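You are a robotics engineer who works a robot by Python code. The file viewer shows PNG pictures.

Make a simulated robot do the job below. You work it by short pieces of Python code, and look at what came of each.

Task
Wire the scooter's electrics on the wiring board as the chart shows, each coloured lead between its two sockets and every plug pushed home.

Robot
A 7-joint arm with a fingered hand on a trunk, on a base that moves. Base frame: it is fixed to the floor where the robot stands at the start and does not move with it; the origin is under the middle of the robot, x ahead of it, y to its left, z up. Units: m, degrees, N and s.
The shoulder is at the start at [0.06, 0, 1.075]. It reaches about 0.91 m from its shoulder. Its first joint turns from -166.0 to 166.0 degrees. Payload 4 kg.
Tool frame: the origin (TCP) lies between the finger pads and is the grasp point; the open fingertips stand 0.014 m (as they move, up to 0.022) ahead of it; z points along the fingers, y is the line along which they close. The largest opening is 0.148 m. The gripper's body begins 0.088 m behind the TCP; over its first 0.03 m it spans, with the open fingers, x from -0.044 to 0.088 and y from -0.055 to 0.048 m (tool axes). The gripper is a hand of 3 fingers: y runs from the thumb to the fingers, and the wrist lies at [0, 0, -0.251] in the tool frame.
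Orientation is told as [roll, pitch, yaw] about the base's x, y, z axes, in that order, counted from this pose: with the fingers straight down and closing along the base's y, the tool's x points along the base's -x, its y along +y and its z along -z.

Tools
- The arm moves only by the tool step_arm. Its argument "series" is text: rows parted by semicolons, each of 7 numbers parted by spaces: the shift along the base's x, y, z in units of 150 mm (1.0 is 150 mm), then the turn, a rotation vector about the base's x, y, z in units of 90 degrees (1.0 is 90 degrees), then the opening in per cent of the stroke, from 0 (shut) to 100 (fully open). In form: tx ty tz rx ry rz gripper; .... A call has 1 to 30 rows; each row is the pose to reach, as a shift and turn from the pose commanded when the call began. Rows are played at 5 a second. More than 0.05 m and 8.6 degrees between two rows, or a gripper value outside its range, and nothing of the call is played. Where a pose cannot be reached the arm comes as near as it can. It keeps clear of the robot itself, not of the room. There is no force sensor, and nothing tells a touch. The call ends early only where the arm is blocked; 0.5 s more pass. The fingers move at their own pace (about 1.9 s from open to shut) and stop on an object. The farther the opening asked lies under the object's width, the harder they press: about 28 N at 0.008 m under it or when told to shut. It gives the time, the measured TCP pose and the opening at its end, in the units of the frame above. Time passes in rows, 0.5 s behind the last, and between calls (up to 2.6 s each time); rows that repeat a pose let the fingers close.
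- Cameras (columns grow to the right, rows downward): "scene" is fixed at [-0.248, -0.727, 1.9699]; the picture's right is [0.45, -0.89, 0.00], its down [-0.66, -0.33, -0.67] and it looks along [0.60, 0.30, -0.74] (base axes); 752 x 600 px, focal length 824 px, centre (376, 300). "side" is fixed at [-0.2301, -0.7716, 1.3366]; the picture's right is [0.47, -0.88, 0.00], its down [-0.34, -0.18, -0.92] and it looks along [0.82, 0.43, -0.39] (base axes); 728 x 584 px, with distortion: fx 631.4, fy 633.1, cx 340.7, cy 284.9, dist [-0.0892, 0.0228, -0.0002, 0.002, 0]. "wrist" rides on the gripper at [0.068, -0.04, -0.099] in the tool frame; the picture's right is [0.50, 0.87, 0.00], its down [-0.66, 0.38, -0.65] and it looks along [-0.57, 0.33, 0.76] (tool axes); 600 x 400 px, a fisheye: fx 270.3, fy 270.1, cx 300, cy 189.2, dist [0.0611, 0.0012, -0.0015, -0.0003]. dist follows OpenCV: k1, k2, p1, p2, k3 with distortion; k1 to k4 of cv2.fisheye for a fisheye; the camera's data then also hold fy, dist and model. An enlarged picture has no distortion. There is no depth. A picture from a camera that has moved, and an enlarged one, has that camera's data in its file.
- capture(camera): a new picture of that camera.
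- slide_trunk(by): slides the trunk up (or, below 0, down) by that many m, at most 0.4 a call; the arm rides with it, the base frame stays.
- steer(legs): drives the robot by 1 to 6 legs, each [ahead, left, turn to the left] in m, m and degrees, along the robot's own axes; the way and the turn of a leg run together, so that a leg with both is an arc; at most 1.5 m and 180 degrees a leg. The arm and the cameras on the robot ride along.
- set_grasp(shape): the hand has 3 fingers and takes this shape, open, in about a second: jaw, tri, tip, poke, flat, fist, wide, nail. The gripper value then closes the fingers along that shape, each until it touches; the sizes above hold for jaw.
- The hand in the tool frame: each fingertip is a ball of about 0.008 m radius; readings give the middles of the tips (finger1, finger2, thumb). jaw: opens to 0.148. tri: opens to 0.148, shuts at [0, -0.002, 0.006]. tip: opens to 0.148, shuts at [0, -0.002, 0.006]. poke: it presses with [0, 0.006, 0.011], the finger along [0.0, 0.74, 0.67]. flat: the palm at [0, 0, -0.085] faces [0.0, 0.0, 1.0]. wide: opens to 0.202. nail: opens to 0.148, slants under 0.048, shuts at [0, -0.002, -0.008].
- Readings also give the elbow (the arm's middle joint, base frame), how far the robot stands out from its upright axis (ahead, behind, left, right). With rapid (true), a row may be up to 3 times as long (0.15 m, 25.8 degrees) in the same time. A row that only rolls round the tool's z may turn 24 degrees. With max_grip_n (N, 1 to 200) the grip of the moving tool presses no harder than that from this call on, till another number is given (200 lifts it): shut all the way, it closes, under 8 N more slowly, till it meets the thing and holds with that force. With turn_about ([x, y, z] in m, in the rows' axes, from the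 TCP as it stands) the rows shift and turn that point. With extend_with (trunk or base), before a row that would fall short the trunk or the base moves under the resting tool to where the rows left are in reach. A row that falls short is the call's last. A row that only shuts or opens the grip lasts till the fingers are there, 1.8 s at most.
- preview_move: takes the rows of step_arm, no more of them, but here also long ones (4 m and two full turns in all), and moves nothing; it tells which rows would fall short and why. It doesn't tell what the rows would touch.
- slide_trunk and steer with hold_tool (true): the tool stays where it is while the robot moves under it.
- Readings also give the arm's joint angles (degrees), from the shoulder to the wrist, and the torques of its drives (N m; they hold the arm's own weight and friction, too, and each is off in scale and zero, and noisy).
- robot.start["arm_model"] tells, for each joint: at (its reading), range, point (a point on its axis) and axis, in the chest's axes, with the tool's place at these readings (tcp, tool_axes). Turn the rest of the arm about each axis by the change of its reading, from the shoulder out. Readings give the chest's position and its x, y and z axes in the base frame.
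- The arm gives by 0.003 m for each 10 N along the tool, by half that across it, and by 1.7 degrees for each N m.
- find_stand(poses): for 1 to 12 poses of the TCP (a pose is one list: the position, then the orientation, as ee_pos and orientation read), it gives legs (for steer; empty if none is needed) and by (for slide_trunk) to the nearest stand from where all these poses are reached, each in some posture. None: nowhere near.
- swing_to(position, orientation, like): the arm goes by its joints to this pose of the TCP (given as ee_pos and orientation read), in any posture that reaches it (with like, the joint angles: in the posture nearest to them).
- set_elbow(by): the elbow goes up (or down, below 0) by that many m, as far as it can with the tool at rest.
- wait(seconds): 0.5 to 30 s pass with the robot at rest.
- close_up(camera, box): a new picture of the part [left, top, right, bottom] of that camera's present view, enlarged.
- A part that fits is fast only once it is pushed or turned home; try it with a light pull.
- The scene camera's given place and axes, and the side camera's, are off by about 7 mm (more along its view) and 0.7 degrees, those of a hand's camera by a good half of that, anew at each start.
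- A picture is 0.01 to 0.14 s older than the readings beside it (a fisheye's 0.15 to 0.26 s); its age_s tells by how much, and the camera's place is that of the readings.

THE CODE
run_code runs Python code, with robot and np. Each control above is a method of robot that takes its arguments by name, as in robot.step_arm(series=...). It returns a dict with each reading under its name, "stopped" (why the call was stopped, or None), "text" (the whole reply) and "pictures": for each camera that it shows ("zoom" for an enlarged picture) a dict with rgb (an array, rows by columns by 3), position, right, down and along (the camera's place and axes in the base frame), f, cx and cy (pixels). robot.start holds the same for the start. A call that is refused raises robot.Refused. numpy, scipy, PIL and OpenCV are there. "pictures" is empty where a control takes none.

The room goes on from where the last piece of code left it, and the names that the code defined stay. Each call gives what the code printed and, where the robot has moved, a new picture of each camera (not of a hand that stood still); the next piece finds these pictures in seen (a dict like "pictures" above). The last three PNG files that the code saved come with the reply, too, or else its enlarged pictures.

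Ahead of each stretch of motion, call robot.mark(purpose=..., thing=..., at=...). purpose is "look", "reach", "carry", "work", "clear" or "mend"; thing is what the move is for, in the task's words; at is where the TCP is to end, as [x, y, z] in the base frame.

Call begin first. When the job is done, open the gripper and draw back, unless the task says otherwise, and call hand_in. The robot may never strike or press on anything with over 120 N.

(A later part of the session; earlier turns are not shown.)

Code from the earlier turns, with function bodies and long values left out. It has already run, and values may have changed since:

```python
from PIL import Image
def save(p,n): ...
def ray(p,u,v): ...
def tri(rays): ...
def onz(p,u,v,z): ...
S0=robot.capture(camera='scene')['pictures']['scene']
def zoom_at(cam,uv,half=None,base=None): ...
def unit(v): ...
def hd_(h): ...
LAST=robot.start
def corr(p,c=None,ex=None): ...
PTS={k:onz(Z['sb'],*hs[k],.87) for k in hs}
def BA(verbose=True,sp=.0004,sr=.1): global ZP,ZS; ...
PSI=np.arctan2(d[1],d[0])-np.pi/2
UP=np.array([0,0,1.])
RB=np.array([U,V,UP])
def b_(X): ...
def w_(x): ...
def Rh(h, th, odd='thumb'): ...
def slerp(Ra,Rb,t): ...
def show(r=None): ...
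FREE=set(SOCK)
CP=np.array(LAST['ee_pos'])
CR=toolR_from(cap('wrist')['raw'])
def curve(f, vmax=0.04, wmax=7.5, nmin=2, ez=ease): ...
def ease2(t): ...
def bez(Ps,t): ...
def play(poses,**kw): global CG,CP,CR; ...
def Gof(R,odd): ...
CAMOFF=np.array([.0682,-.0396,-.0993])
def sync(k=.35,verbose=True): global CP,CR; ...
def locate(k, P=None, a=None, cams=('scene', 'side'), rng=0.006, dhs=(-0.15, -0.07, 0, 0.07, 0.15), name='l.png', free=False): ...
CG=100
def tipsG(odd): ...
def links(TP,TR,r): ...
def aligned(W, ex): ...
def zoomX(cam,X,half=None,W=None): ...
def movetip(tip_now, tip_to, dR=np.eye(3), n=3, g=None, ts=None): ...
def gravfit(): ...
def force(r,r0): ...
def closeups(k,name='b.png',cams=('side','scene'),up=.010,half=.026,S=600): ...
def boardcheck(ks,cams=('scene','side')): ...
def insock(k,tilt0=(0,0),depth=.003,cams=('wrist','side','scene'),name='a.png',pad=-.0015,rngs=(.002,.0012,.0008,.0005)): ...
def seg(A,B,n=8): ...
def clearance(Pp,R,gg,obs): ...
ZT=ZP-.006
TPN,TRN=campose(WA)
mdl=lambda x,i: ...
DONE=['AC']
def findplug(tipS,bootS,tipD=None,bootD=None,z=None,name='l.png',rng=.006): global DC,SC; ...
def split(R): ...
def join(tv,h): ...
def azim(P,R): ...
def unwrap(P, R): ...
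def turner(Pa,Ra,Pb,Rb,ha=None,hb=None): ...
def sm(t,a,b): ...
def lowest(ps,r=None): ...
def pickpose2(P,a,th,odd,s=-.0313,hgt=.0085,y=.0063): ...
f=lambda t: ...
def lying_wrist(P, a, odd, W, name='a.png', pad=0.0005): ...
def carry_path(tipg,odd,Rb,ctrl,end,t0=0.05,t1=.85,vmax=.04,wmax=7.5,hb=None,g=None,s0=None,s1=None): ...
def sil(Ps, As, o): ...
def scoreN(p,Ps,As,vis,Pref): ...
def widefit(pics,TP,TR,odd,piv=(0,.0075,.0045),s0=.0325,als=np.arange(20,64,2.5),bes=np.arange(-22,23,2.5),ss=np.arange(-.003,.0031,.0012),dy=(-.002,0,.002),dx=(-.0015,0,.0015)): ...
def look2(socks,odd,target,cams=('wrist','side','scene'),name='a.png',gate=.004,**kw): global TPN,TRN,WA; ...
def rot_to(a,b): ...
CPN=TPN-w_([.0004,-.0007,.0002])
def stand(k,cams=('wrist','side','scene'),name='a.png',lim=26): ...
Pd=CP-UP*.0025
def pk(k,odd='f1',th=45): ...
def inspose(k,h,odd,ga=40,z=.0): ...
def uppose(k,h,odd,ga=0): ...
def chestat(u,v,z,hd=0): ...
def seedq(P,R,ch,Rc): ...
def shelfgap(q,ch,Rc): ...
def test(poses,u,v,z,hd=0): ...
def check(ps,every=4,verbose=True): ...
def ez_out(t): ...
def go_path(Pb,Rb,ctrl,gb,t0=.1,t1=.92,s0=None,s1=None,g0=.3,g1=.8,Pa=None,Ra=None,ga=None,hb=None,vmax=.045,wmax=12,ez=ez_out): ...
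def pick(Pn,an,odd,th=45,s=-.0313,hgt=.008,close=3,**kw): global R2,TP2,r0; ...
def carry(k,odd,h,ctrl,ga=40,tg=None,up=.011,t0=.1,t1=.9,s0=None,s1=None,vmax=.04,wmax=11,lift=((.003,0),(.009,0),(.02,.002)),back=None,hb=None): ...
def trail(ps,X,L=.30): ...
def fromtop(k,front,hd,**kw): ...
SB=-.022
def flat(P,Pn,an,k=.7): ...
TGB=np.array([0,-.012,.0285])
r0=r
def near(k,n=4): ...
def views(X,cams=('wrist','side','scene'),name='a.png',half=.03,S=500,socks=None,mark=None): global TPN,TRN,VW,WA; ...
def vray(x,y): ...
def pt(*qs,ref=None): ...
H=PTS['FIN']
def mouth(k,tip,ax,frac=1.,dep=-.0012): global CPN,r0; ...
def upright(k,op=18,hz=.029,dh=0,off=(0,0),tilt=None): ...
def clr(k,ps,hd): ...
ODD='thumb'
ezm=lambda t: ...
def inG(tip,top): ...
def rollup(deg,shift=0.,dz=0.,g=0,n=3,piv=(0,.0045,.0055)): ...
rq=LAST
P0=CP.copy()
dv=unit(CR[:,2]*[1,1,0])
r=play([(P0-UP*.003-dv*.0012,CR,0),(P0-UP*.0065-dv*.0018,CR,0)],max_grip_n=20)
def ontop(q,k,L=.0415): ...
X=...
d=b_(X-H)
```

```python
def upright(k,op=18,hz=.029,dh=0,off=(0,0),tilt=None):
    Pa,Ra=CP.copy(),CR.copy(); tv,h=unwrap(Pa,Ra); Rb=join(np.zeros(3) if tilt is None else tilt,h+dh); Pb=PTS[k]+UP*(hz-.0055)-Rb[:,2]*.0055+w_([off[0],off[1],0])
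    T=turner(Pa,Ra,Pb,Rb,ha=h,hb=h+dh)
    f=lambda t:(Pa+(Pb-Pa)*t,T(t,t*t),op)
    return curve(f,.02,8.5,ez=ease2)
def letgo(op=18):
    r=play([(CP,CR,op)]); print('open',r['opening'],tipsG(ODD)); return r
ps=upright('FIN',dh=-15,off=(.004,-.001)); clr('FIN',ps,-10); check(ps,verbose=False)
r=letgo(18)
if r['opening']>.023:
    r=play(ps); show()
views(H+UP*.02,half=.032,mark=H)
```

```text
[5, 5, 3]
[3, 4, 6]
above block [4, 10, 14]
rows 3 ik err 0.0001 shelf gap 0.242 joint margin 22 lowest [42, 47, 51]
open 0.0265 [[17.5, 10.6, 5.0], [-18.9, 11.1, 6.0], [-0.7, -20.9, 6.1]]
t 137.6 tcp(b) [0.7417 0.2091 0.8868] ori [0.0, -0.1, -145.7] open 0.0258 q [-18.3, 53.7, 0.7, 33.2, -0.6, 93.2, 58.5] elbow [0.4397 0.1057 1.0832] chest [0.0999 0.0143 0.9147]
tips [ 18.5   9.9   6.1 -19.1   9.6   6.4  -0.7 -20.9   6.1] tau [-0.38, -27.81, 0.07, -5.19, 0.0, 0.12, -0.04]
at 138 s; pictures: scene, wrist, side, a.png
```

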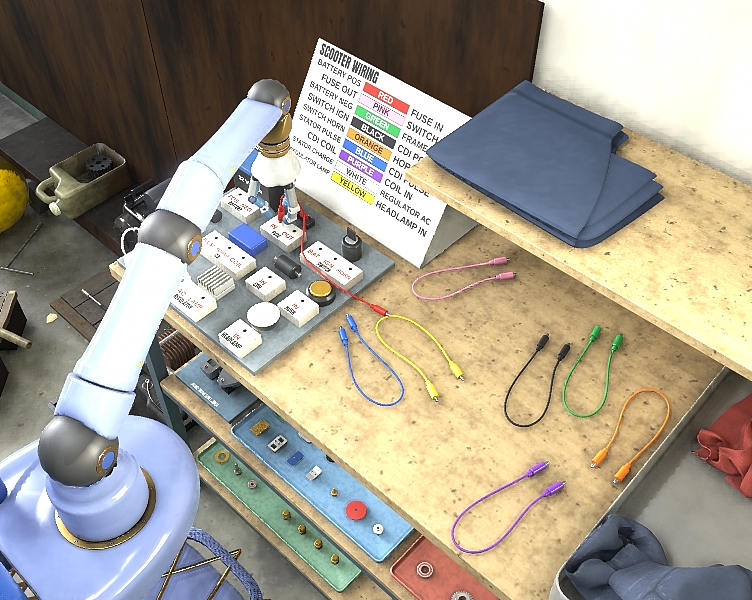

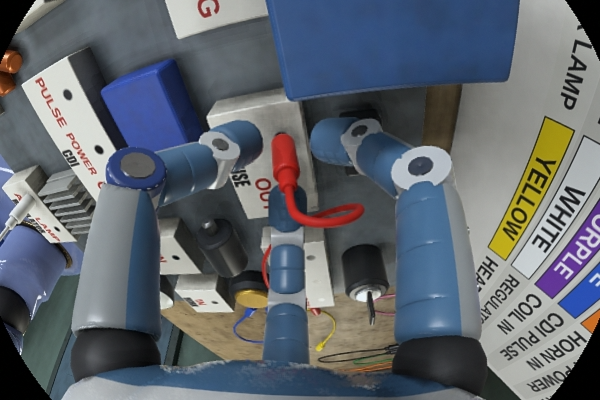

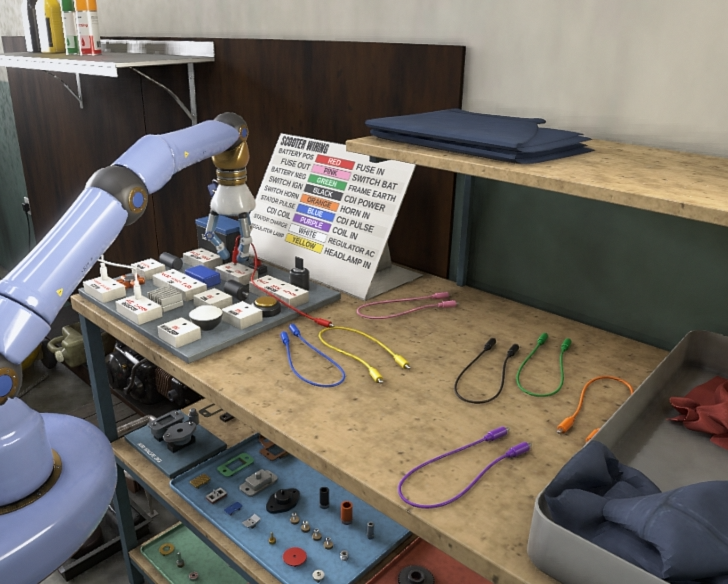

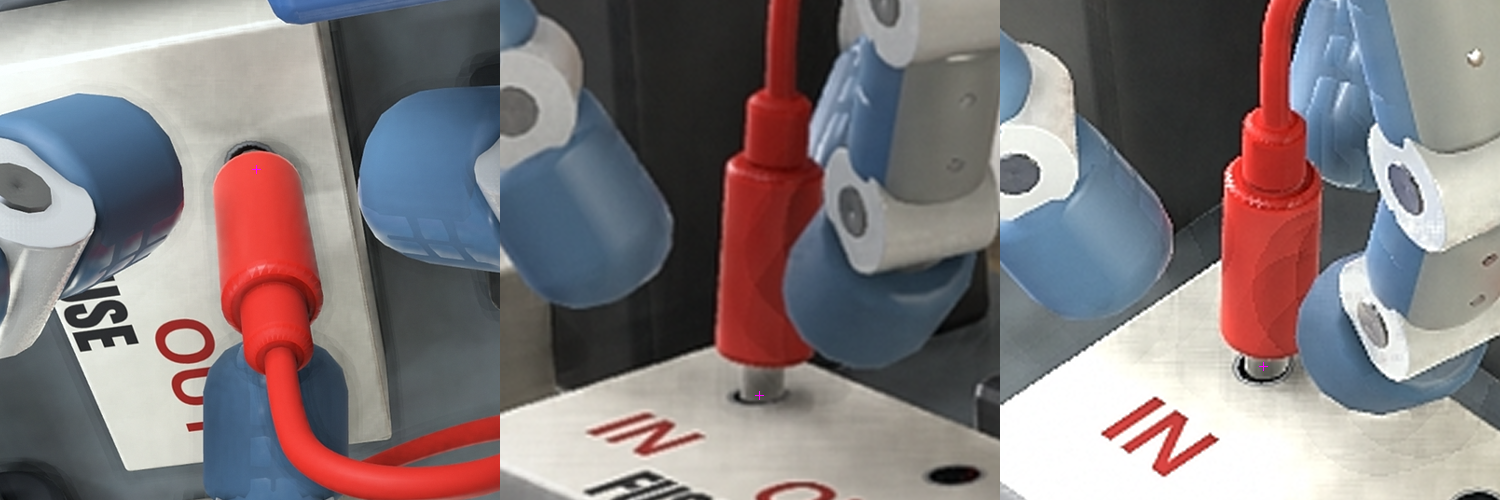

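```python
def push(k,top,F=16.,grip=25,frac=.9):
    global rq,Pd
    H=PTS[k]; d=top-H; ax=-unit(d); dep=.0437-np.linalg.norm(d); print('lean',np.round(np.degrees(np.arctan(b_(d)[:2]/d[2])),1),'depth',round(dep*1000,1))
    dep=float(np.clip(dep,.002,.004)); M=CP+CR[:,2]*.0055; off=(H+d*((M-H)[2]/d[2])-M)*[1,1,0]; rq=LAST; print('centre by',np.round(b_(off)*1000,1))
    P0=CP+off
    if np.linalg.norm(off)>.0012: r=play([(P0,CR,CG-3),(P0,CR,0)],max_grip_n=grip)
    else: P0=CP.copy(); r=play([(P0,CR,0)],max_grip_n=grip)
    print('tips',tipsG(ODD))
    dR=slerp(np.eye(3),rot_to(ax,-UP),frac); C=H-UP*.002; P1=C+dR@(P0-C); R1=dR@CR; D=.009-dep+F*.0004
    ps=[(P0+(P1-P0)*.6-UP*.0005,slerp(CR,R1,.6),0),(P1-UP*.003,R1,0),(P1-UP*D*.55,R1,0),(P1-UP*D*.85,R1,0),(P1-UP*D,R1,0)]
    r=play(ps); Pd=CP.copy(); f=force(r,rq); z1=r['ee_pos'][2]; print('push F',f,'gone down',round((rq['ee_pos'][2]-z1)*1000,1),'lag',np.round(b_(np.array(r['ee_pos'])-CP)*1000,1),'tips',tipsG(ODD))
    views(H+UP*.016,half=.03,mark=H,name='b.png')
    return r
def tug(up=.0085):
    z0=LAST['ee_pos'][2]; r=play([(Pd+UP*up*.6,CR,0),(Pd+UP*up,CR,0)]); print('pull F',force(r,rq),'rose',round((r['ee_pos'][2]-z0)*1000,1),'lag',np.round(b_(np.array(r['ee_pos'])-CP)*1000,1))
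top=pt((277,345),(779,100),(1275,125),ref=H)
r=push('FIN',top)
```

```text
point [ 4.7 -1.2 39. ] miss [0.9 0.5 0.5]
lean [ 6.8 -1.8] depth 4.4
centre by [-1.2  0.3  0. ]
tips [[8.7, 4.4, 5.4], [-10.6, 6.3, 5.8], [-0.5, -11.2, 4.4]]
push F [-1.3  0.4 10.4] gone down 7.6 lag [-0.4  0.5  4. ] tips [[8.2, 4.6, 3.8], [-10.6, 6.3, 5.8], [-0.5, -11.2, 4.4]]
at 140 s; pictures: scene, wrist, side, b.png
```

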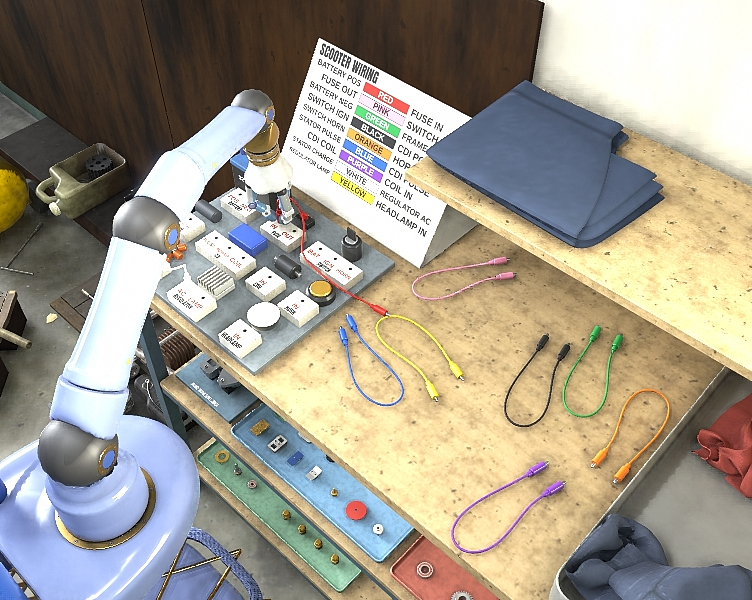

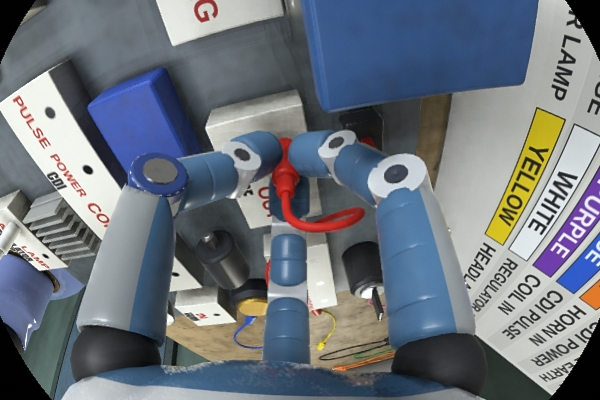

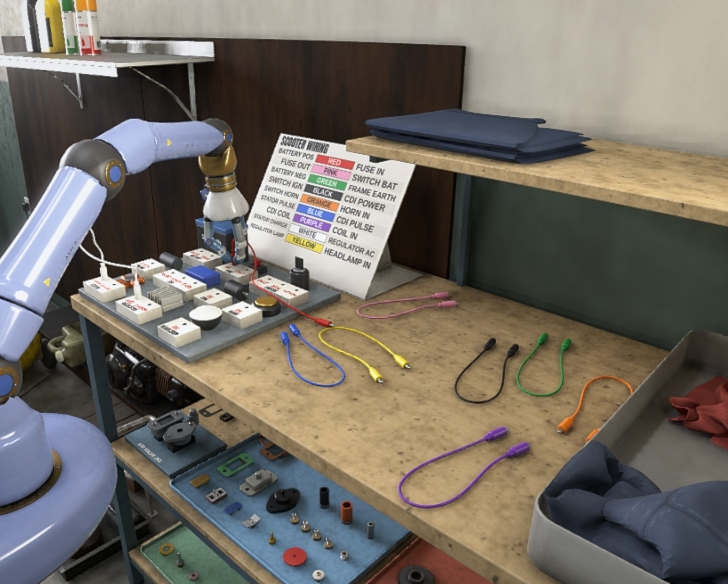

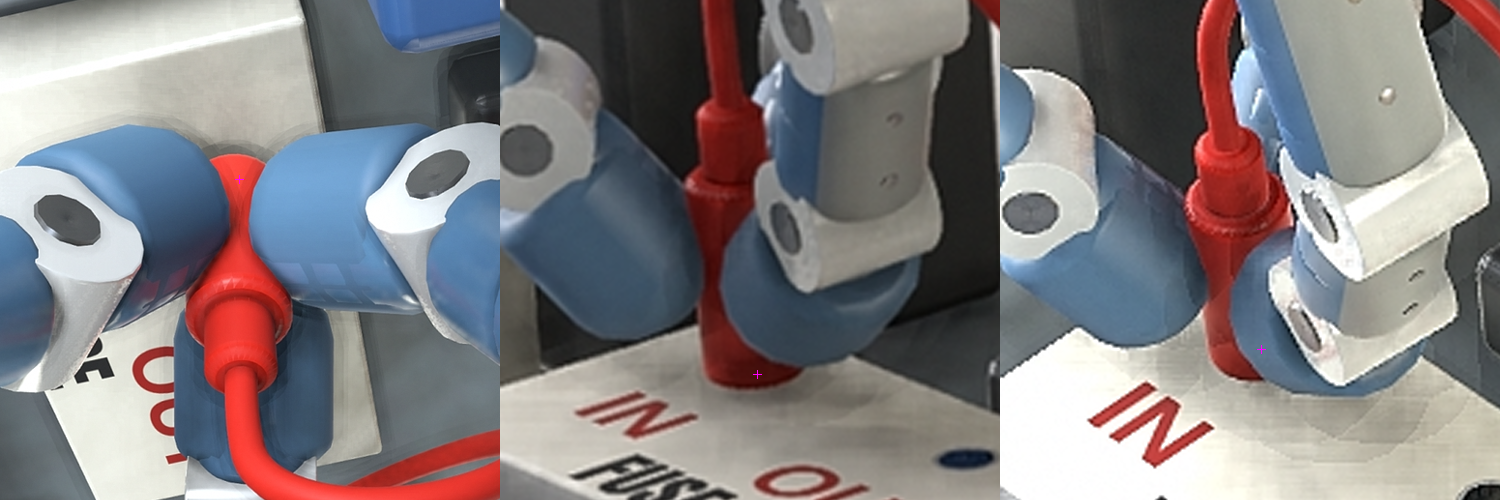

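```python
z0=LAST['ee_pos'][2]
r=play([(CP-UP*.003,CR,0)]); Pd=CP.copy(); print('F',force(r,rq),'down',round((z0-r['ee_pos'][2])*1000,1),'lag',np.round(b_(np.array(r['ee_pos'])-CP)*1000,1))
tug(.0088)
views(H+UP*.016,half=.03,mark=H,name='b.png')
p2=corr(zoom_at('scene',(365,305),half=70)); save(p2,'c.png')
```

```text
F [-1.5  1.1 15.4] down 0.5 lag [0.1 1.  6.5]
pull F [-0.9  0.1  0.4] rose 1.7 lag [-1.1  0.5 -0.6]
at 142 s; pictures: scene, wrist, side, b.png, c.png
```

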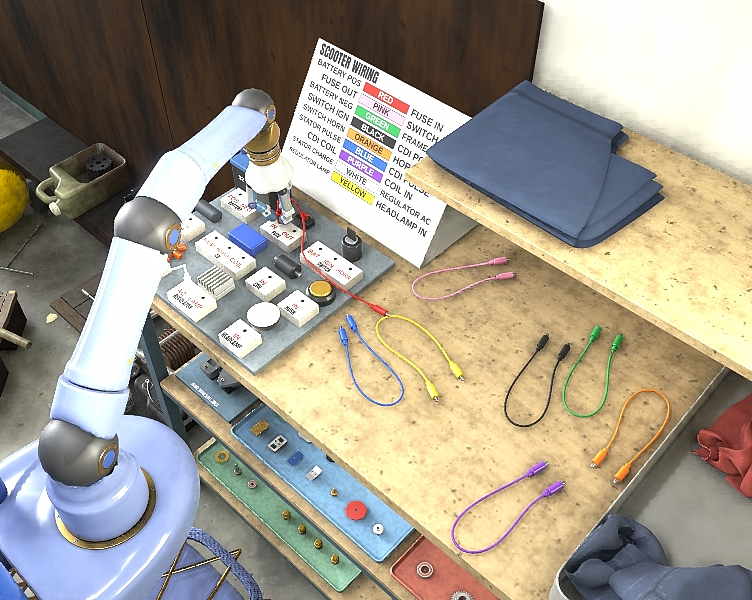

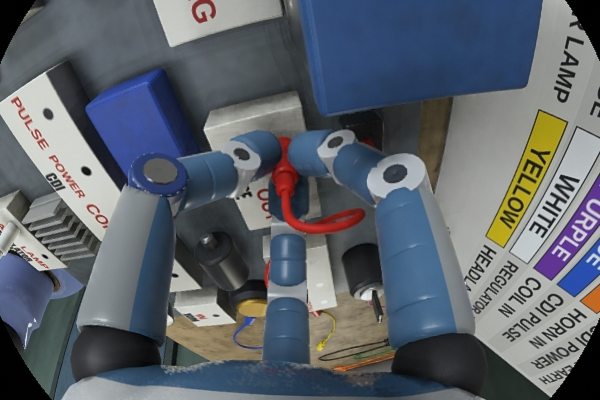

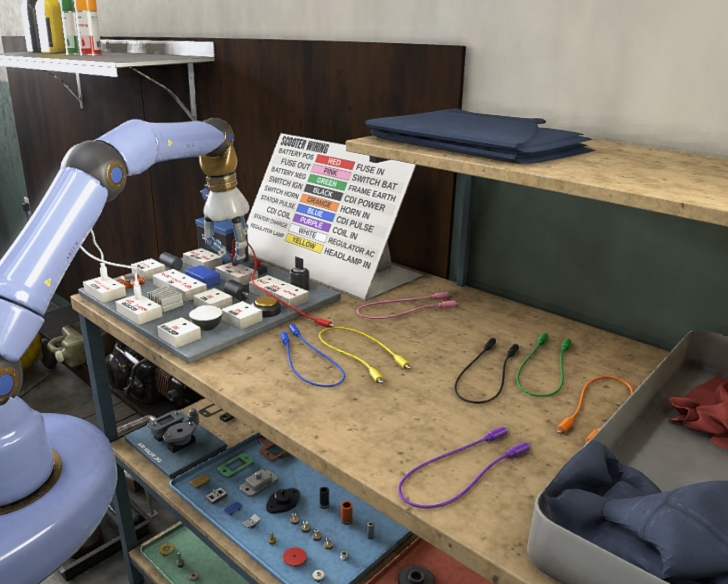

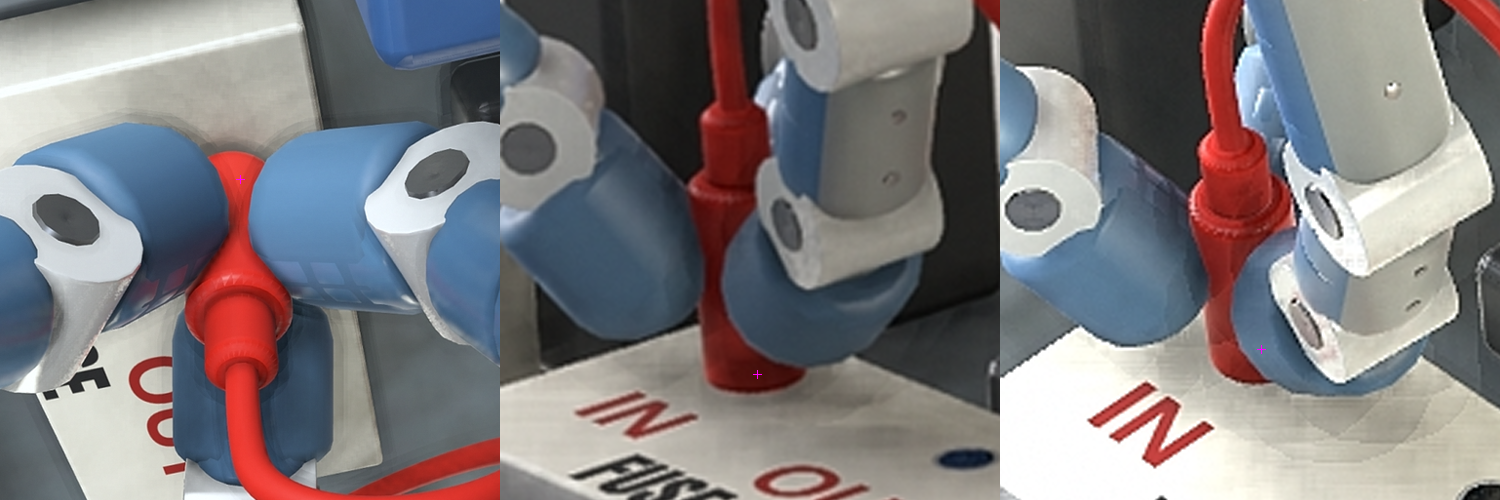

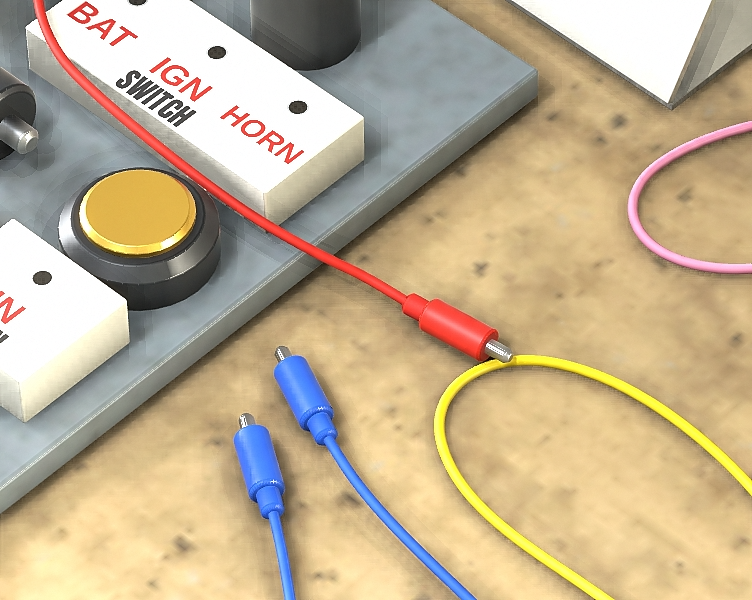

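```python
def frompix(p,k,body,tipq,**kw):
    X=onz(p,*body,ZP); Xt=onz(p,*tipq,ZP); a=unit(Xt-X); return locate(k,X+a*.013,a,free=True,**kw)
P,a=frompix(p2,'red1',(455,327),(508,353))
views(w_([.765,.27,ZS+.03]),half=.06,S=600,name='a.png')
S1=corr(S0); pz=corr(dict(S0))
Image.fromarray(S0['rgb']).crop((200,130,330,240)).resize((780,660),Image.BICUBIC).save('b.png')
```

```text
red1 front(b) [ 0.7221 -0.0886  0.8259] hd -82.8 pitch 0.2 0.01 226
at 142 s; pictures: l.png, a.png, b.png
```

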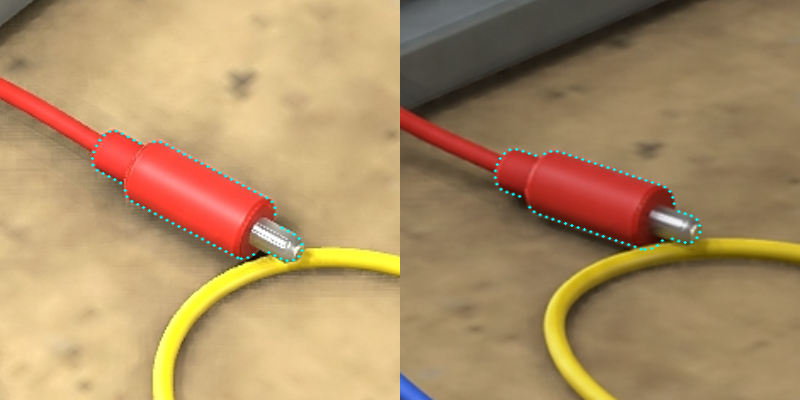

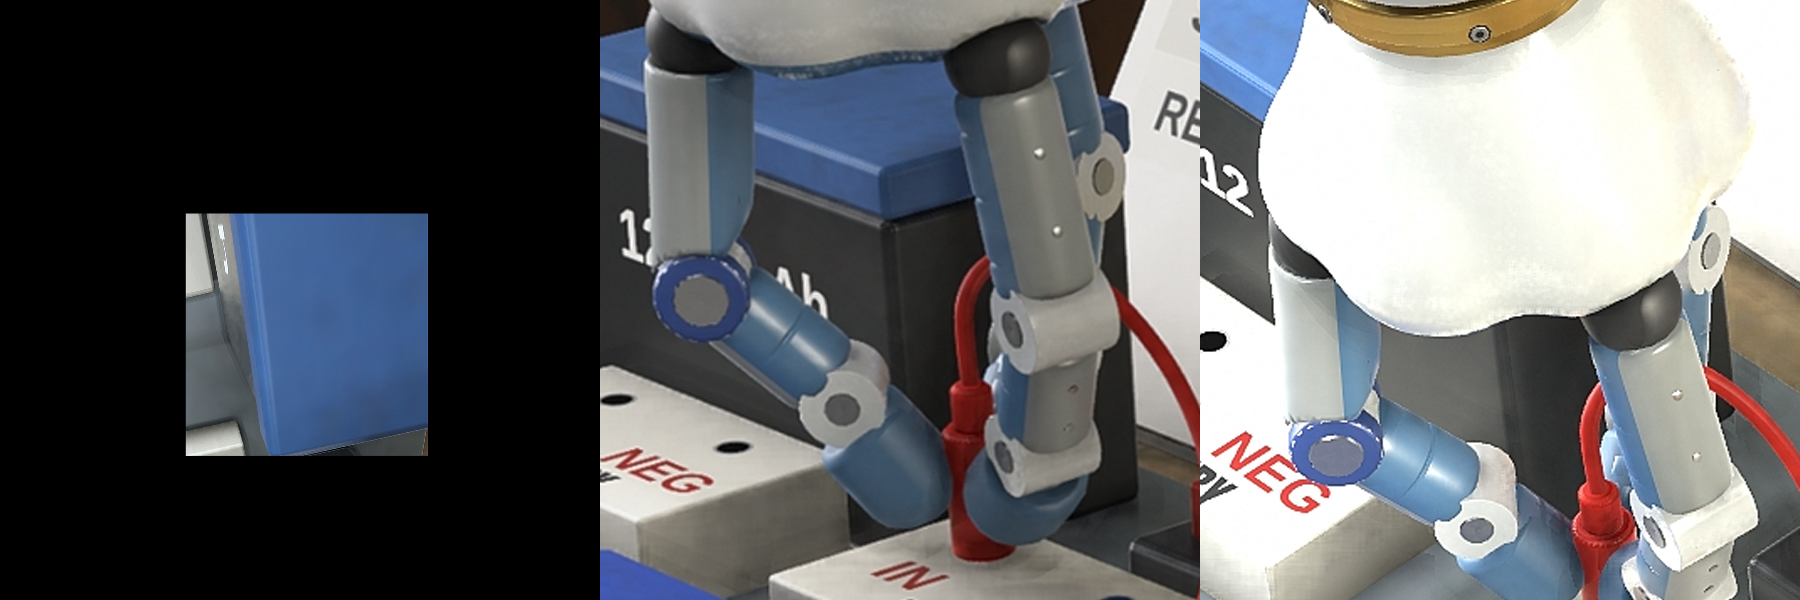

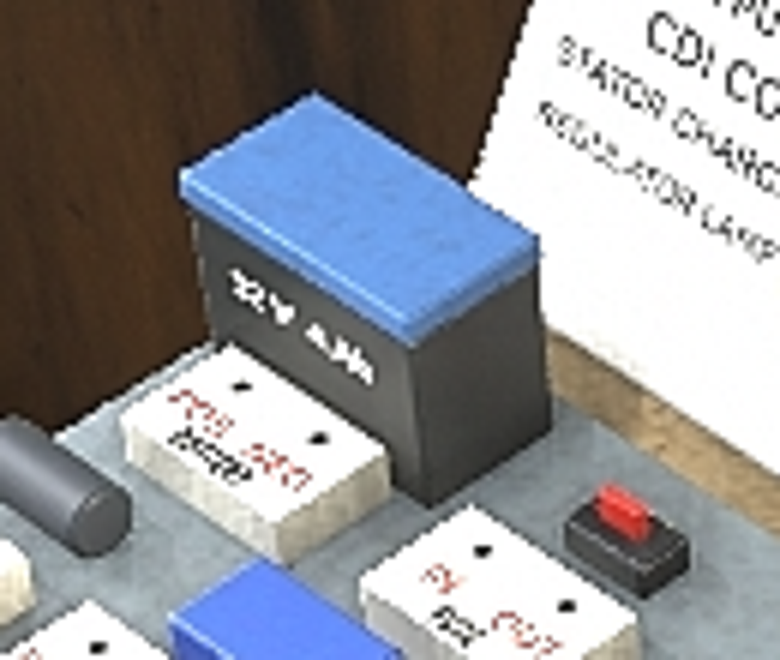

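```python
c0=corr(S0)
X,e=tri([vray(268,455),vray(884,168),ray(c0,200+408/6,130+322/6)]); print(b_(X),(X[2]-ZS)*1000,e)
print(b_(onz(c0,200+182/6,130+174/6,X[2])),b_(onz(c0,200+540/6,130+236/6,X[2])),b_(onz(c0,200+430/6,130+506/6,ZS-.022)))
```

```text
[0.752  0.2549 0.9211] 63.586365656261854 [0.0013342430339014473, 0.0005389760323532476, 0.0008673707960655474]
[0.7531 0.3682 0.9211] [0.8126 0.2555 0.9211] [0.7564 0.2597 0.8355]
at 142 s; pictures: none, as the robot has not moved
```

```python
BOX={'bBATT':(.702,.750,.272,.352,0),'bFUSE':(.702,.750,.150,.230,0),'bSW':(.702,.750,-.003,.117,0),'bFRAME':(.585,.633,.319,.375,0),'bCDI':(.585,.633,.167,.287,0),'bCOIL':(.585,.633,.084,.140,0),'bHORN':(.585,.633,-.004,.052,0),
'bSTAT':(.467,.515,.277,.357,0),'bREG':(.467,.515,.142,.222,0),'bHEAD':(.467,.515,.019,.075,0),'battery':(.756,.811,.259,.365,.056),'lid':(.7525,.813,.255,.368,.064,.055),'keybody':(.783,.057,.02,.018),'key':(.783,.057,.012,.042),'fuse':(.773,.793,.172,.208,.003),
'horn':(.668,.024,.026,0),'cdi':(.648,.688,.190,.267,.004),'coil':(.653,.683,.085,.14,.005),'tube':(.653,.683,.32,.375,.005),'fins':(.525,.575,.152,.212,0),'lamp':(.55,.047,.031,.009),'board':(.462,.826,-.021,.375,-.022),'chart':(.852,.93,-.06,.42,.2),'tray':(.45,1.1,-.9,-.602,.036)}
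def boxd(X,b):
    if len(b)==4: dh=np.maximum(0,np.hypot(X[:,0]-b[0],X[:,1]-b[1])-b[2]); return np.hypot(dh,np.maximum(0,X[:,2]-ZS-b[3]))
    dz=np.maximum(0,X[:,2]-ZS-b[4])
    if len(b)==6: dz=np.maximum(dz,ZS+b[5]-X[:,2])
    return np.linalg.norm(np.c_[np.maximum(0,np.maximum(b[0]-X[:,0],X[:,0]-b[1])),np.maximum(0,np.maximum(b[2]-X[:,1],X[:,1]-b[3])),dz],axis=1)
def handpts(P,R,g):
    L=links(P,R,max(.0115,.008+g*.00074)); X=[];r=[]
    for Lf in L:
        for i,(ra,rb) in enumerate(((.008,.0105),(.0105,.012),(.012,.012))): X.append(seg(Lf[i],Lf[i+1])); r.append(np.linspace(ra,rb,len(X[-1])))
    X.append(np.array([P+R@np.array(v) for v in ([0,0,-.135],[0,0,-.19],[0,0,-.251],CAMOFF+[0,0,-.008])])); r.append([.052,.042,.055,.022])
    return np.vstack(X)@RB.T,np.concatenate(r)
def gap(P,R,g,n=3,skip=()):
    X,r=handpts(P,R,g); d={k:(boxd(X,b)-r).min() for k,b in BOX.items() if k not in skip}
    for k in DONE: H_=b_(PTS[k]); d['plug'+k]=(boxd(X,(H_[0],H_[1],.006,.035))-r).min()
    return [(k,round(float(d[k])*1000)) for k in sorted(d,key=d.get)[:n]]
def pgap(ps,skip=()):
    gs=[gap(*p,n=1,skip=skip)[0] for p in ps]; i=int(np.argmin([x[1] for x in gs])); print('least gap',gs[i],'at row',i,'of',len(ps),[x[1] for x in gs])
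DONE.append('FIN'); FREE.remove('FIN')
af=unit(a*[1,1,0]); Pf=np.r_[P[:2],ZP]
for th in (45,40,36,32): print(th,gap(*pickpose2(Pf,af,th,'thumb',s=SB,hgt=.008),16))
Hb=PTS['BPOS']
for ga in (48,42): 
    R=Rh(180,-ga); print('mouth',ga,gap(Hb-Gof(R,'thumb')@TGB,R,4))
def tripose(k,h,tau,odd='thumb',zf=.027,off=(0,0)):
    R=Rh(h,-tau,odd); G=Gof(R,odd); t=np.radians(tau); back=.0178*np.cos(t)-.011
    return PTS[k]+w_([off[0],off[1],0])+UP*zf-hd_(np.radians(h)+PSI)*back-G@np.array([0,.006,.0055]),R
for tau in (20,25,30,35,40):
    Pq,R=tripose('BPOS',180,tau); print(tau,'open',gap(Pq,R,13),'shut',gap(Pq,R,0),'home',gap(Pq-UP*.0065,R,0))
```

```text
45 [('bSW', -7), ('board', -6), ('horn', 0)]
40 [('bSW', -3), ('board', -2), ('horn', 5)]
36 [('board', 0), ('bSW', 1), ('horn', 10)]
32 [('board', 3), ('bSW', 5), ('horn', 14)]
mouth 48 [('tube', 3), ('bBATT', 7), ('battery', 15)]
mouth 42 [('tube', 9), ('bBATT', 9), ('lid', 11)]
20 open [('lid', -7), ('battery', -4), ('bBATT', 10)] shut [('lid', -5), ('battery', -2), ('bBATT', 13)] home [('lid', -4), ('battery', -2), ('bBATT', 6)]
25 open [('lid', -4), ('battery', -2), ('bBATT', 9)] shut [('lid', -2), ('battery', 0), ('bBATT', 11)] home [('lid', -1), ('battery', 0), ('bBATT', 5)]
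30 open [('lid', -1), ('battery', 0), ('bBATT', 7)] shut [('lid', 1), ('battery', 2), ('bBATT', 10)] home [('battery', 2), ('lid', 3), ('bBATT', 3)]
35 open [('lid', 1), ('battery', 3), ('bBATT', 5)] shut [('lid', 4), ('battery', 5), ('bBATT', 9)] home [('bBATT', 2), ('battery', 5), ('lid', 6)]
40 open [('bBATT', 3), ('lid', 4), ('battery', 5)] shut [('lid', 7), ('battery', 7), ('bBATT', 7)] home [('bBATT', 1), ('tube', 3), ('battery', 7)]
at 142 s; pictures: none, as the robot has not moved
```

```python
def leave(k,op=24):
    robot.mark(purpose='clear',thing='plug in '+k,at=(CP+UP*.05).tolist())
    Pa=CP-UP*.002; r=play([(Pa,CR,0),(Pa,CR,op)]); print('open',r['opening'])
    if r['opening']<op*.00148-.004: r=play([(Pa,CR,op)])
    if k in FREE: DONE.append(k); FREE.remove(k)
def depart(Pb,Rb,ctrl,gb=16,up=UP,op=24,**kw):
    pre=[(CP+up*z,CR,op) for z in (.008,.026,.05)]; Pl=pre[-1][0]
    kw.setdefault('t0',.1); kw.setdefault('t1',.88); kw.setdefault('s0',.05); kw.setdefault('s1',.93)
    return pre+go_path(Pb,Rb,[b_(Pl+UP*.06)]+list(ctrl),gb,Pa=Pl,ga=op,**kw)
TH_=33; TP1,R1=pickpose2(Pf,af,TH_,ODD,s=SB)
print(gap(CP,CR,24))
r=play([(CP+UP*.0015,CR,0)]); print('pull',force(r,rq))
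leave('FIN')
ps=depart(TP1+UP*.03,R1,[(.70,.05,ZS+.15),(.72,-.075,ZS+.11),b_(TP1+UP*.06)])
check(ps,verbose=False); pgap(ps)
robot.mark(purpose='reach',thing='red lead, second plug',at=TP1.tolist())
r=play(ps,rapid=True); show()
W=sync(); Pn,an=lying_wrist(P,a,ODD,W,name='b.png')
if np.linalg.norm(Pn-P)<.003:
    Pm,an=flat(P,Pn,an); pick(Pm,an,ODD,th=TH_,s=SB,close=4)
closeups('FIN','c.png',S=400)
```

```text
[('bFUSE', 7), ('plugFIN', 12), ('lid', 12)]
pull [ 0.1 -0.2 -7. ]
open 0.0363
rows 20 ik err 0.0002 shelf gap 0.086 joint margin 20 lowest [51, 69, 93, 112, 126, 135, 141, 141, 136, 127, 116, 102, 88, 73, 60, 48, 39, 32, 28, 26]
least gap ('plugFIN', 12) at row 0 of 20 [12, 12, 26, 40, 60, 74, 86, 80, 74, 71, 74, 67, 56, 47, 43, 39, 31, 25, 22, 21]
t 149.1 tcp(b) [ 0.7202 -0.0685  0.8671] ori [-33.2, 0.0, -8.8] open 0.023 q [-1.0, 37.0, 7.4, 74.8, -39.6, 73.0, -76.6] elbow [0.3926 0.0247 1.163 ] chest [0.099  0.0148 0.9145]
tips [ 16.9   9.5   5.7 -17.1  10.9   5.8  -0.3 -19.6   6. ] tau [0.09, -24.22, 0.19, -4.96, -0.43, 0.13, -0.03]
err mm [-0.4  0.   0.6] deg [-0.17  0.05 -0.13]
wrist sees it off by [-0.7  1.1  0. ] turn 0.9 0.06 39
tcp-cmd [-0.5  0.3  1.1] F [-0.7  1.4  4.4] tips [[11.9, 5.0, 6.1], [-12.7, 4.5, 6.2], [-0.4, -12.2, 4.9]] open 0.0095
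at 151 s; pictures: scene, wrist, side, b.png, a.png, c.png
```

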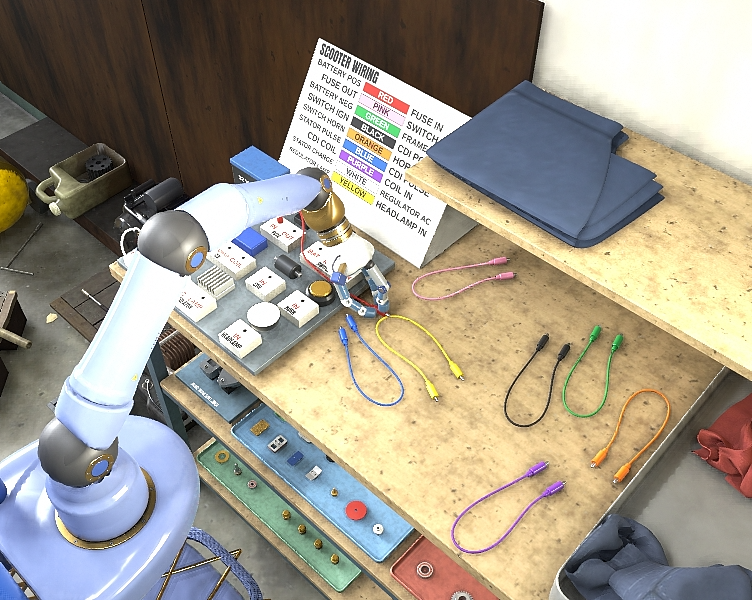

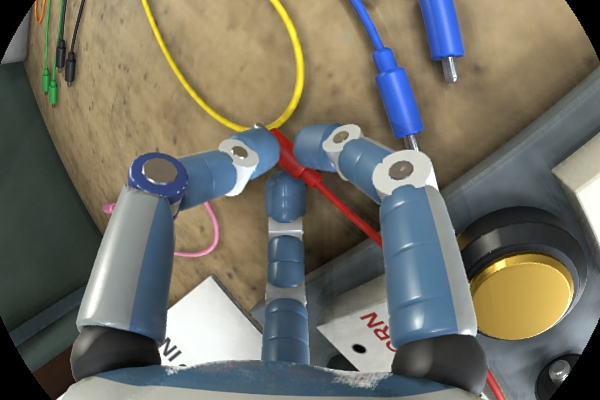

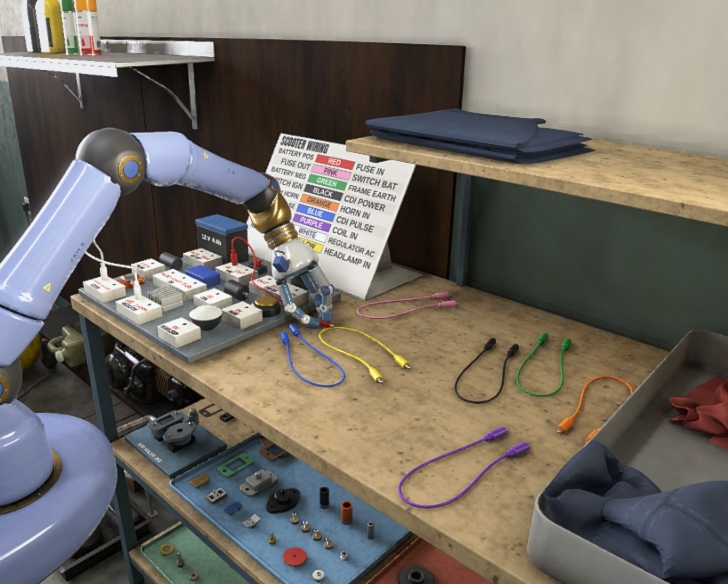

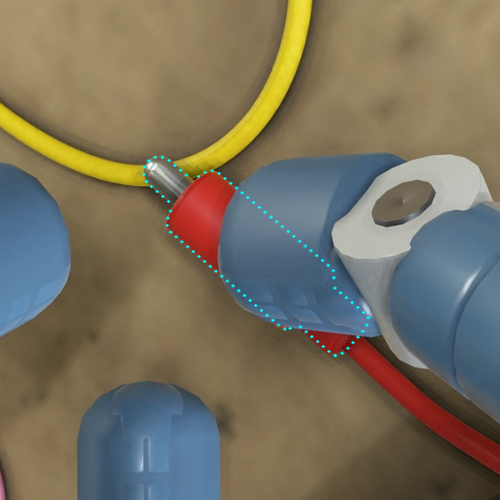

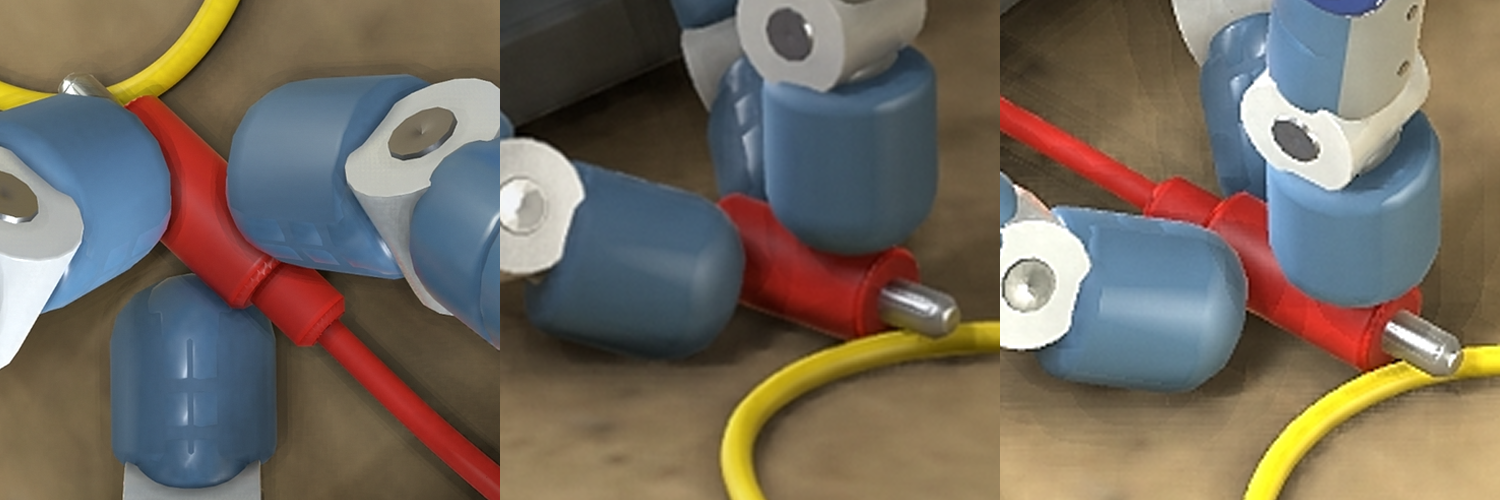

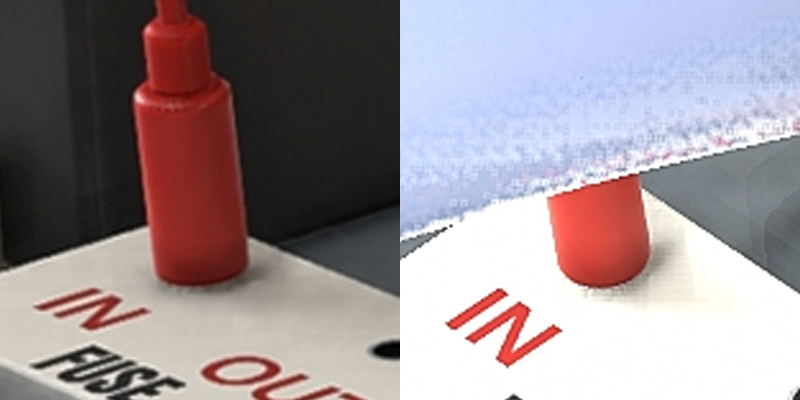

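```python
def carry(k,odd,h,ctrl,ga=44,tg=None,up=.011,t0=.1,t1=.9,s0=None,s1=None,vmax=.042,wmax=8.5,lift=((.003,0),(.009,0),(.02,.002)),back=None,hb=None,last=(0,0,.06),off=(0,0)):
    tg=TGB if tg is None else tg; tv=Gof(np.eye(3),odd)@tg; Ra=CR.copy(); back=-an if back is None else back
    pre=[(CP+UP*z+back*b,Ra,CG) for z,b in lift]; Pa=pre[-1][0] if pre else CP.copy()
    Rb=Rh(h,-ga,odd); end=PTS[k]+UP*up+w_([off[0],off[1],0]); T=turner(Pa,Ra,end-Rb@tv,Rb,hb=hb)
    pts=[Pa]+[w_(c) for c in ctrl]+[end-Rb@tv+w_(last),end-Rb@tv]
    f=lambda t:(bez(pts,t),T(sm(t,t0,t1),sm(t,t0 if s0 is None else s0,t1 if s1 is None else s1)),CG)
    ez=lambda t:.65*ease2(t)+.35*ez_out(t)
    return pre+curve(f,vmax,wmax,ez=ez)
H=PTS['BPOS']
ps=carry('BPOS',ODD,-180,[(.715,-.05,ZT+.13),(.70,.06,ZS+.24),(.75,.27,ZS+.30),(.73,.34,ZS+.20)],ga=44,t0=.1,t1=.75,s0=.15,s1=.8,last=(-.02,0,.07),off=(-.002,0))
check(ps); pgap(ps); print([round(np.linalg.norm(p[0]-PTS['FIN']-UP*.035),2) for p in ps])
```

```text
3 [ -1  36   8  75 -40  73 -77] [ 0.718 -0.062  0.872] 0.121
   7 [ -4  31  10  67 -36  82 -77] [ 0.715 -0.013  0.96 ] 0.111
   11 [-14  29  10  55 -31  87 -49] [0.719 0.093 1.044] 0.183
   15 [-25  30   9  49 -30  82 -13] [0.725 0.216 1.074] 0.289
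   19 [-33  25   5  67 -32  59  30] [0.724 0.299 1.035] 0.361
   23 [-40  25  -1  81 -39  44  60] [0.719 0.329 0.966] 0.395
   27 [-42  28  -4  86 -43  37  68] [0.721 0.332 0.912] 0.41
   29 [-42  30  -5  87 -44  35  69] [0.725 0.332 0.897] 0.412
rows 30 ik err 0.0002 shelf gap 0.111 joint margin 28 lowest [1, 7, 18, 35, 55, 76, 99, 122, 145, 167, 187, 205, 219, 229, 235, 236, 232, 222, 210, 195, 178, 160, 142, 125, 109, 94, 82, 71, 62, 56]
least gap ('bSW', 6) at row 0 of 30 [6, 9, 14, 24, 35, 48, 61, 72, 88, 91, 91, 95, 97, 99, 101, 103, 103, 103, 104, 99, 84, 68, 54, 42, 30, 21, 16, 15, 14, 12]
[np.float64(0.28), np.float64(0.28), np.float64(0.28), np.float64(0.27), np.float64(0.27), np.float64(0.26), np.float64(0.25), np.float64(0.23), np.float64(0.22), np.float64(0.21), np.float64(0.2), np.float64(0.19), np.float64(0.19), np.float64(0.18), np.float64(0.18), np.float64(0.18), np.float64(0.18), np.float64(0.18), np.float64(0.17), np.float64(0.17), np.float64(0.16), np.float64(0.16), np.float64(0.15), np.float64(0.14), np.float64(0.14), np.float64(0.13), np.float64(0.13), np.float64(0.12), np.float64(0.12), np.float64(0.12)]
at 151 s; pictures: none, as the robot has not moved
```

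```python
robot.mark(purpose='carry',thing='red lead, second plug to BATTERY POS',at=ps[-1][0].tolist())
r=play(ps); show(); print(tipsG(ODD))
views(H+UP*.022,half=.034,socks=near('BPOS'),mark=H)
```

```text
t 157.1 tcp(b) [0.7238 0.3326 0.8978] ori [44.0, 0.1, -106.1] open 0.0136 q [-41.6, 29.5, -3.3, 87.0, -45.1, 35.7, 70.3] elbow [0.3096 0.1436 1.1912] chest [0.0988 0.0148 0.9146]
tips [ 12.8   4.5   3.9 -10.4   5.4   4.4   0.1  -7.7   3.1] tau [-0.06, -22.61, -0.43, -5.35, -0.27, -0.19, -0.07]
[[12.8, 4.5, 3.9], [-10.4, 5.4, 4.4], [0.1, -7.7, 3.1]]
BPOS 1.2 ok; BNEG -; CPULSE 2.7 ok;
at 157 s; pictures: scene, wrist, side, a.png
```

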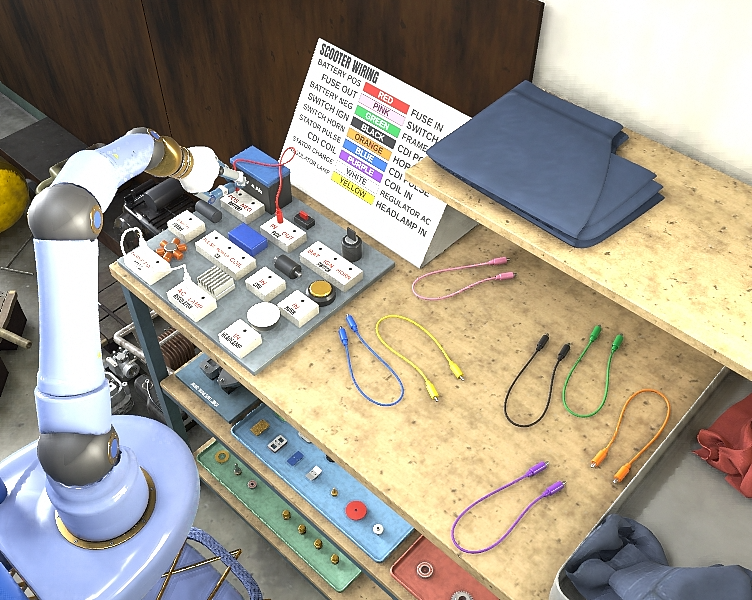

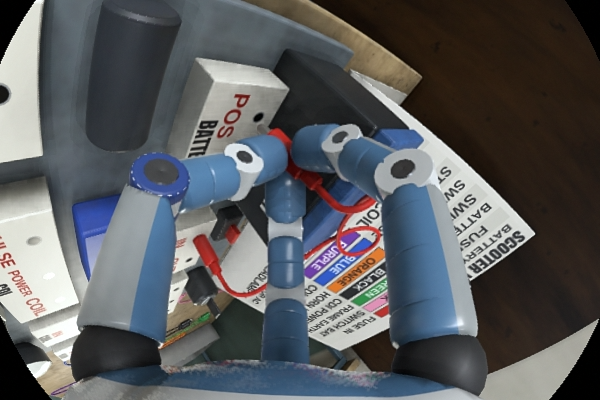

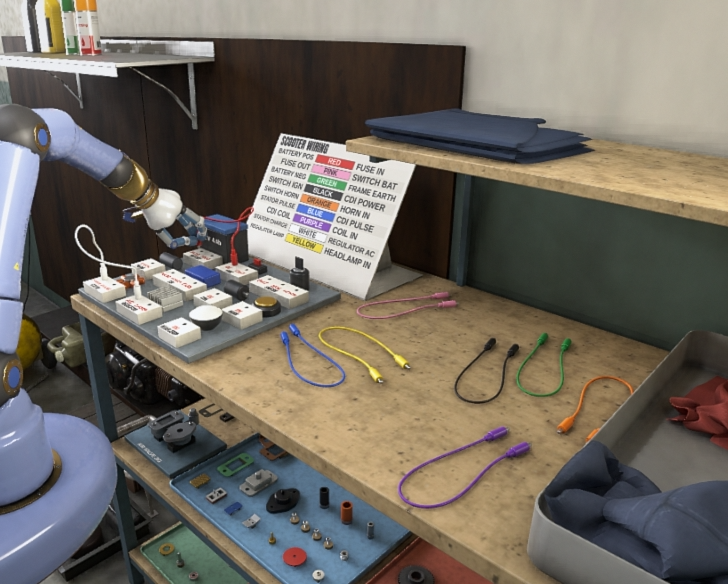

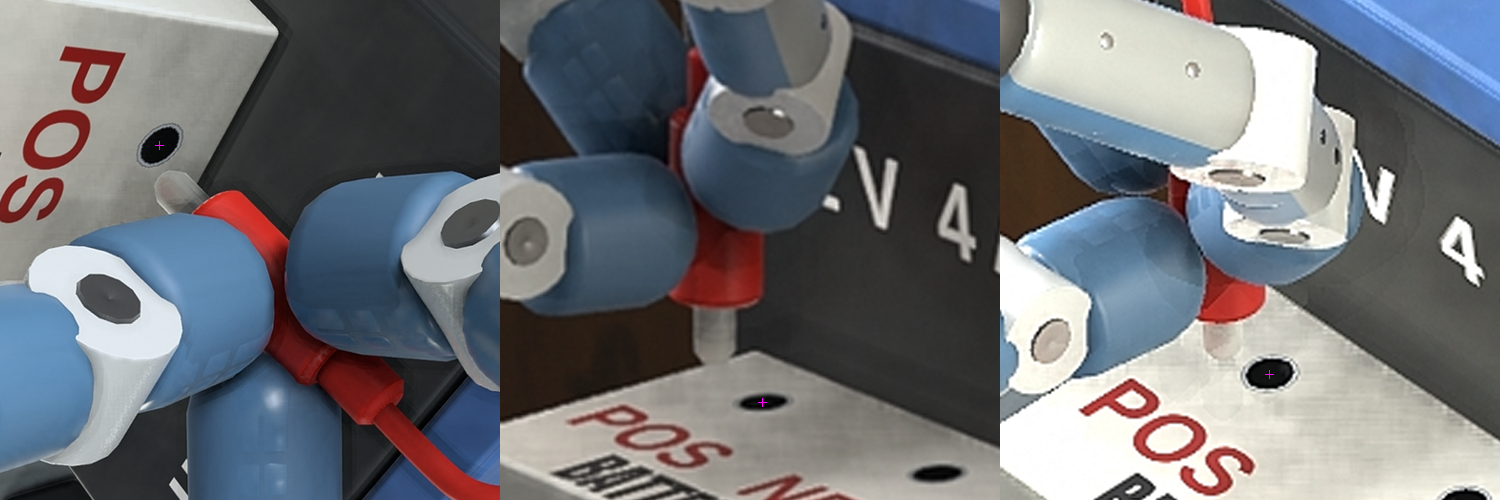

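```python
tip=pt((174,190),(715,346),(1221,342),ref=H); top=pt((385,408),(719,56),ref=H); ax=unit(tip-top); print(b_(ax)); inG(tip,top)
def mouth(k,tip,ax,frac=1.,dep=-.0015,dry=False):
    global r0,CPN
    H=PTS[k]; dR=slerp(np.eye(3),rot_to(ax,-UP),frac); CPN=CP.copy(); r0=LAST
    ps=movetip(tip,H+UP*.0045,dR,n=2); Pe,Re,g=ps[-1]
    ps+=[(Pe-UP*.002,Re,g),(Pe+UP*(dep-.0045),Re,g)]
    gp=gap(*ps[-1]); print(gp,'tilt',round(np.degrees(np.linalg.norm(split(Re)[0]))))
    if dry or gp[0][1]<1: print('not moved'); return
    r=play(ps); print('F',force(r,r0),'tips',tipsG(ODD),'lag',np.round(b_(np.array(r['ee_pos'])-CP)*1000,1))
robot.mark(purpose='work',thing='push the red plug home in BATTERY POS',at=(H+UP*.018).tolist())
mouth('BPOS',tip,ax,frac=.5)
views(H+UP*.02,half=.032,mark=H)
```

```text
point [-6.2  0.7  9.9] miss [0.8 0.4 0.4]
point [-1.6  0.5 50.9] miss [1.1 1.1]
[-0.1134  0.0039 -0.9935]
tip in hand [ -0.4 -16.4  27.3] alpha 50.5 beta 0.2 len 41.3
[('tube', 4), ('bBATT', 7), ('battery', 10)] tilt 47
F [-0.9  0.1  2.6] tips [[11.2, 4.7, 3.8], [-10.4, 5.4, 4.4], [0.1, -7.7, 3.1]] lag [-0.5  1.5  1.5]
at 158 s; pictures: scene, wrist, side, a.png
```

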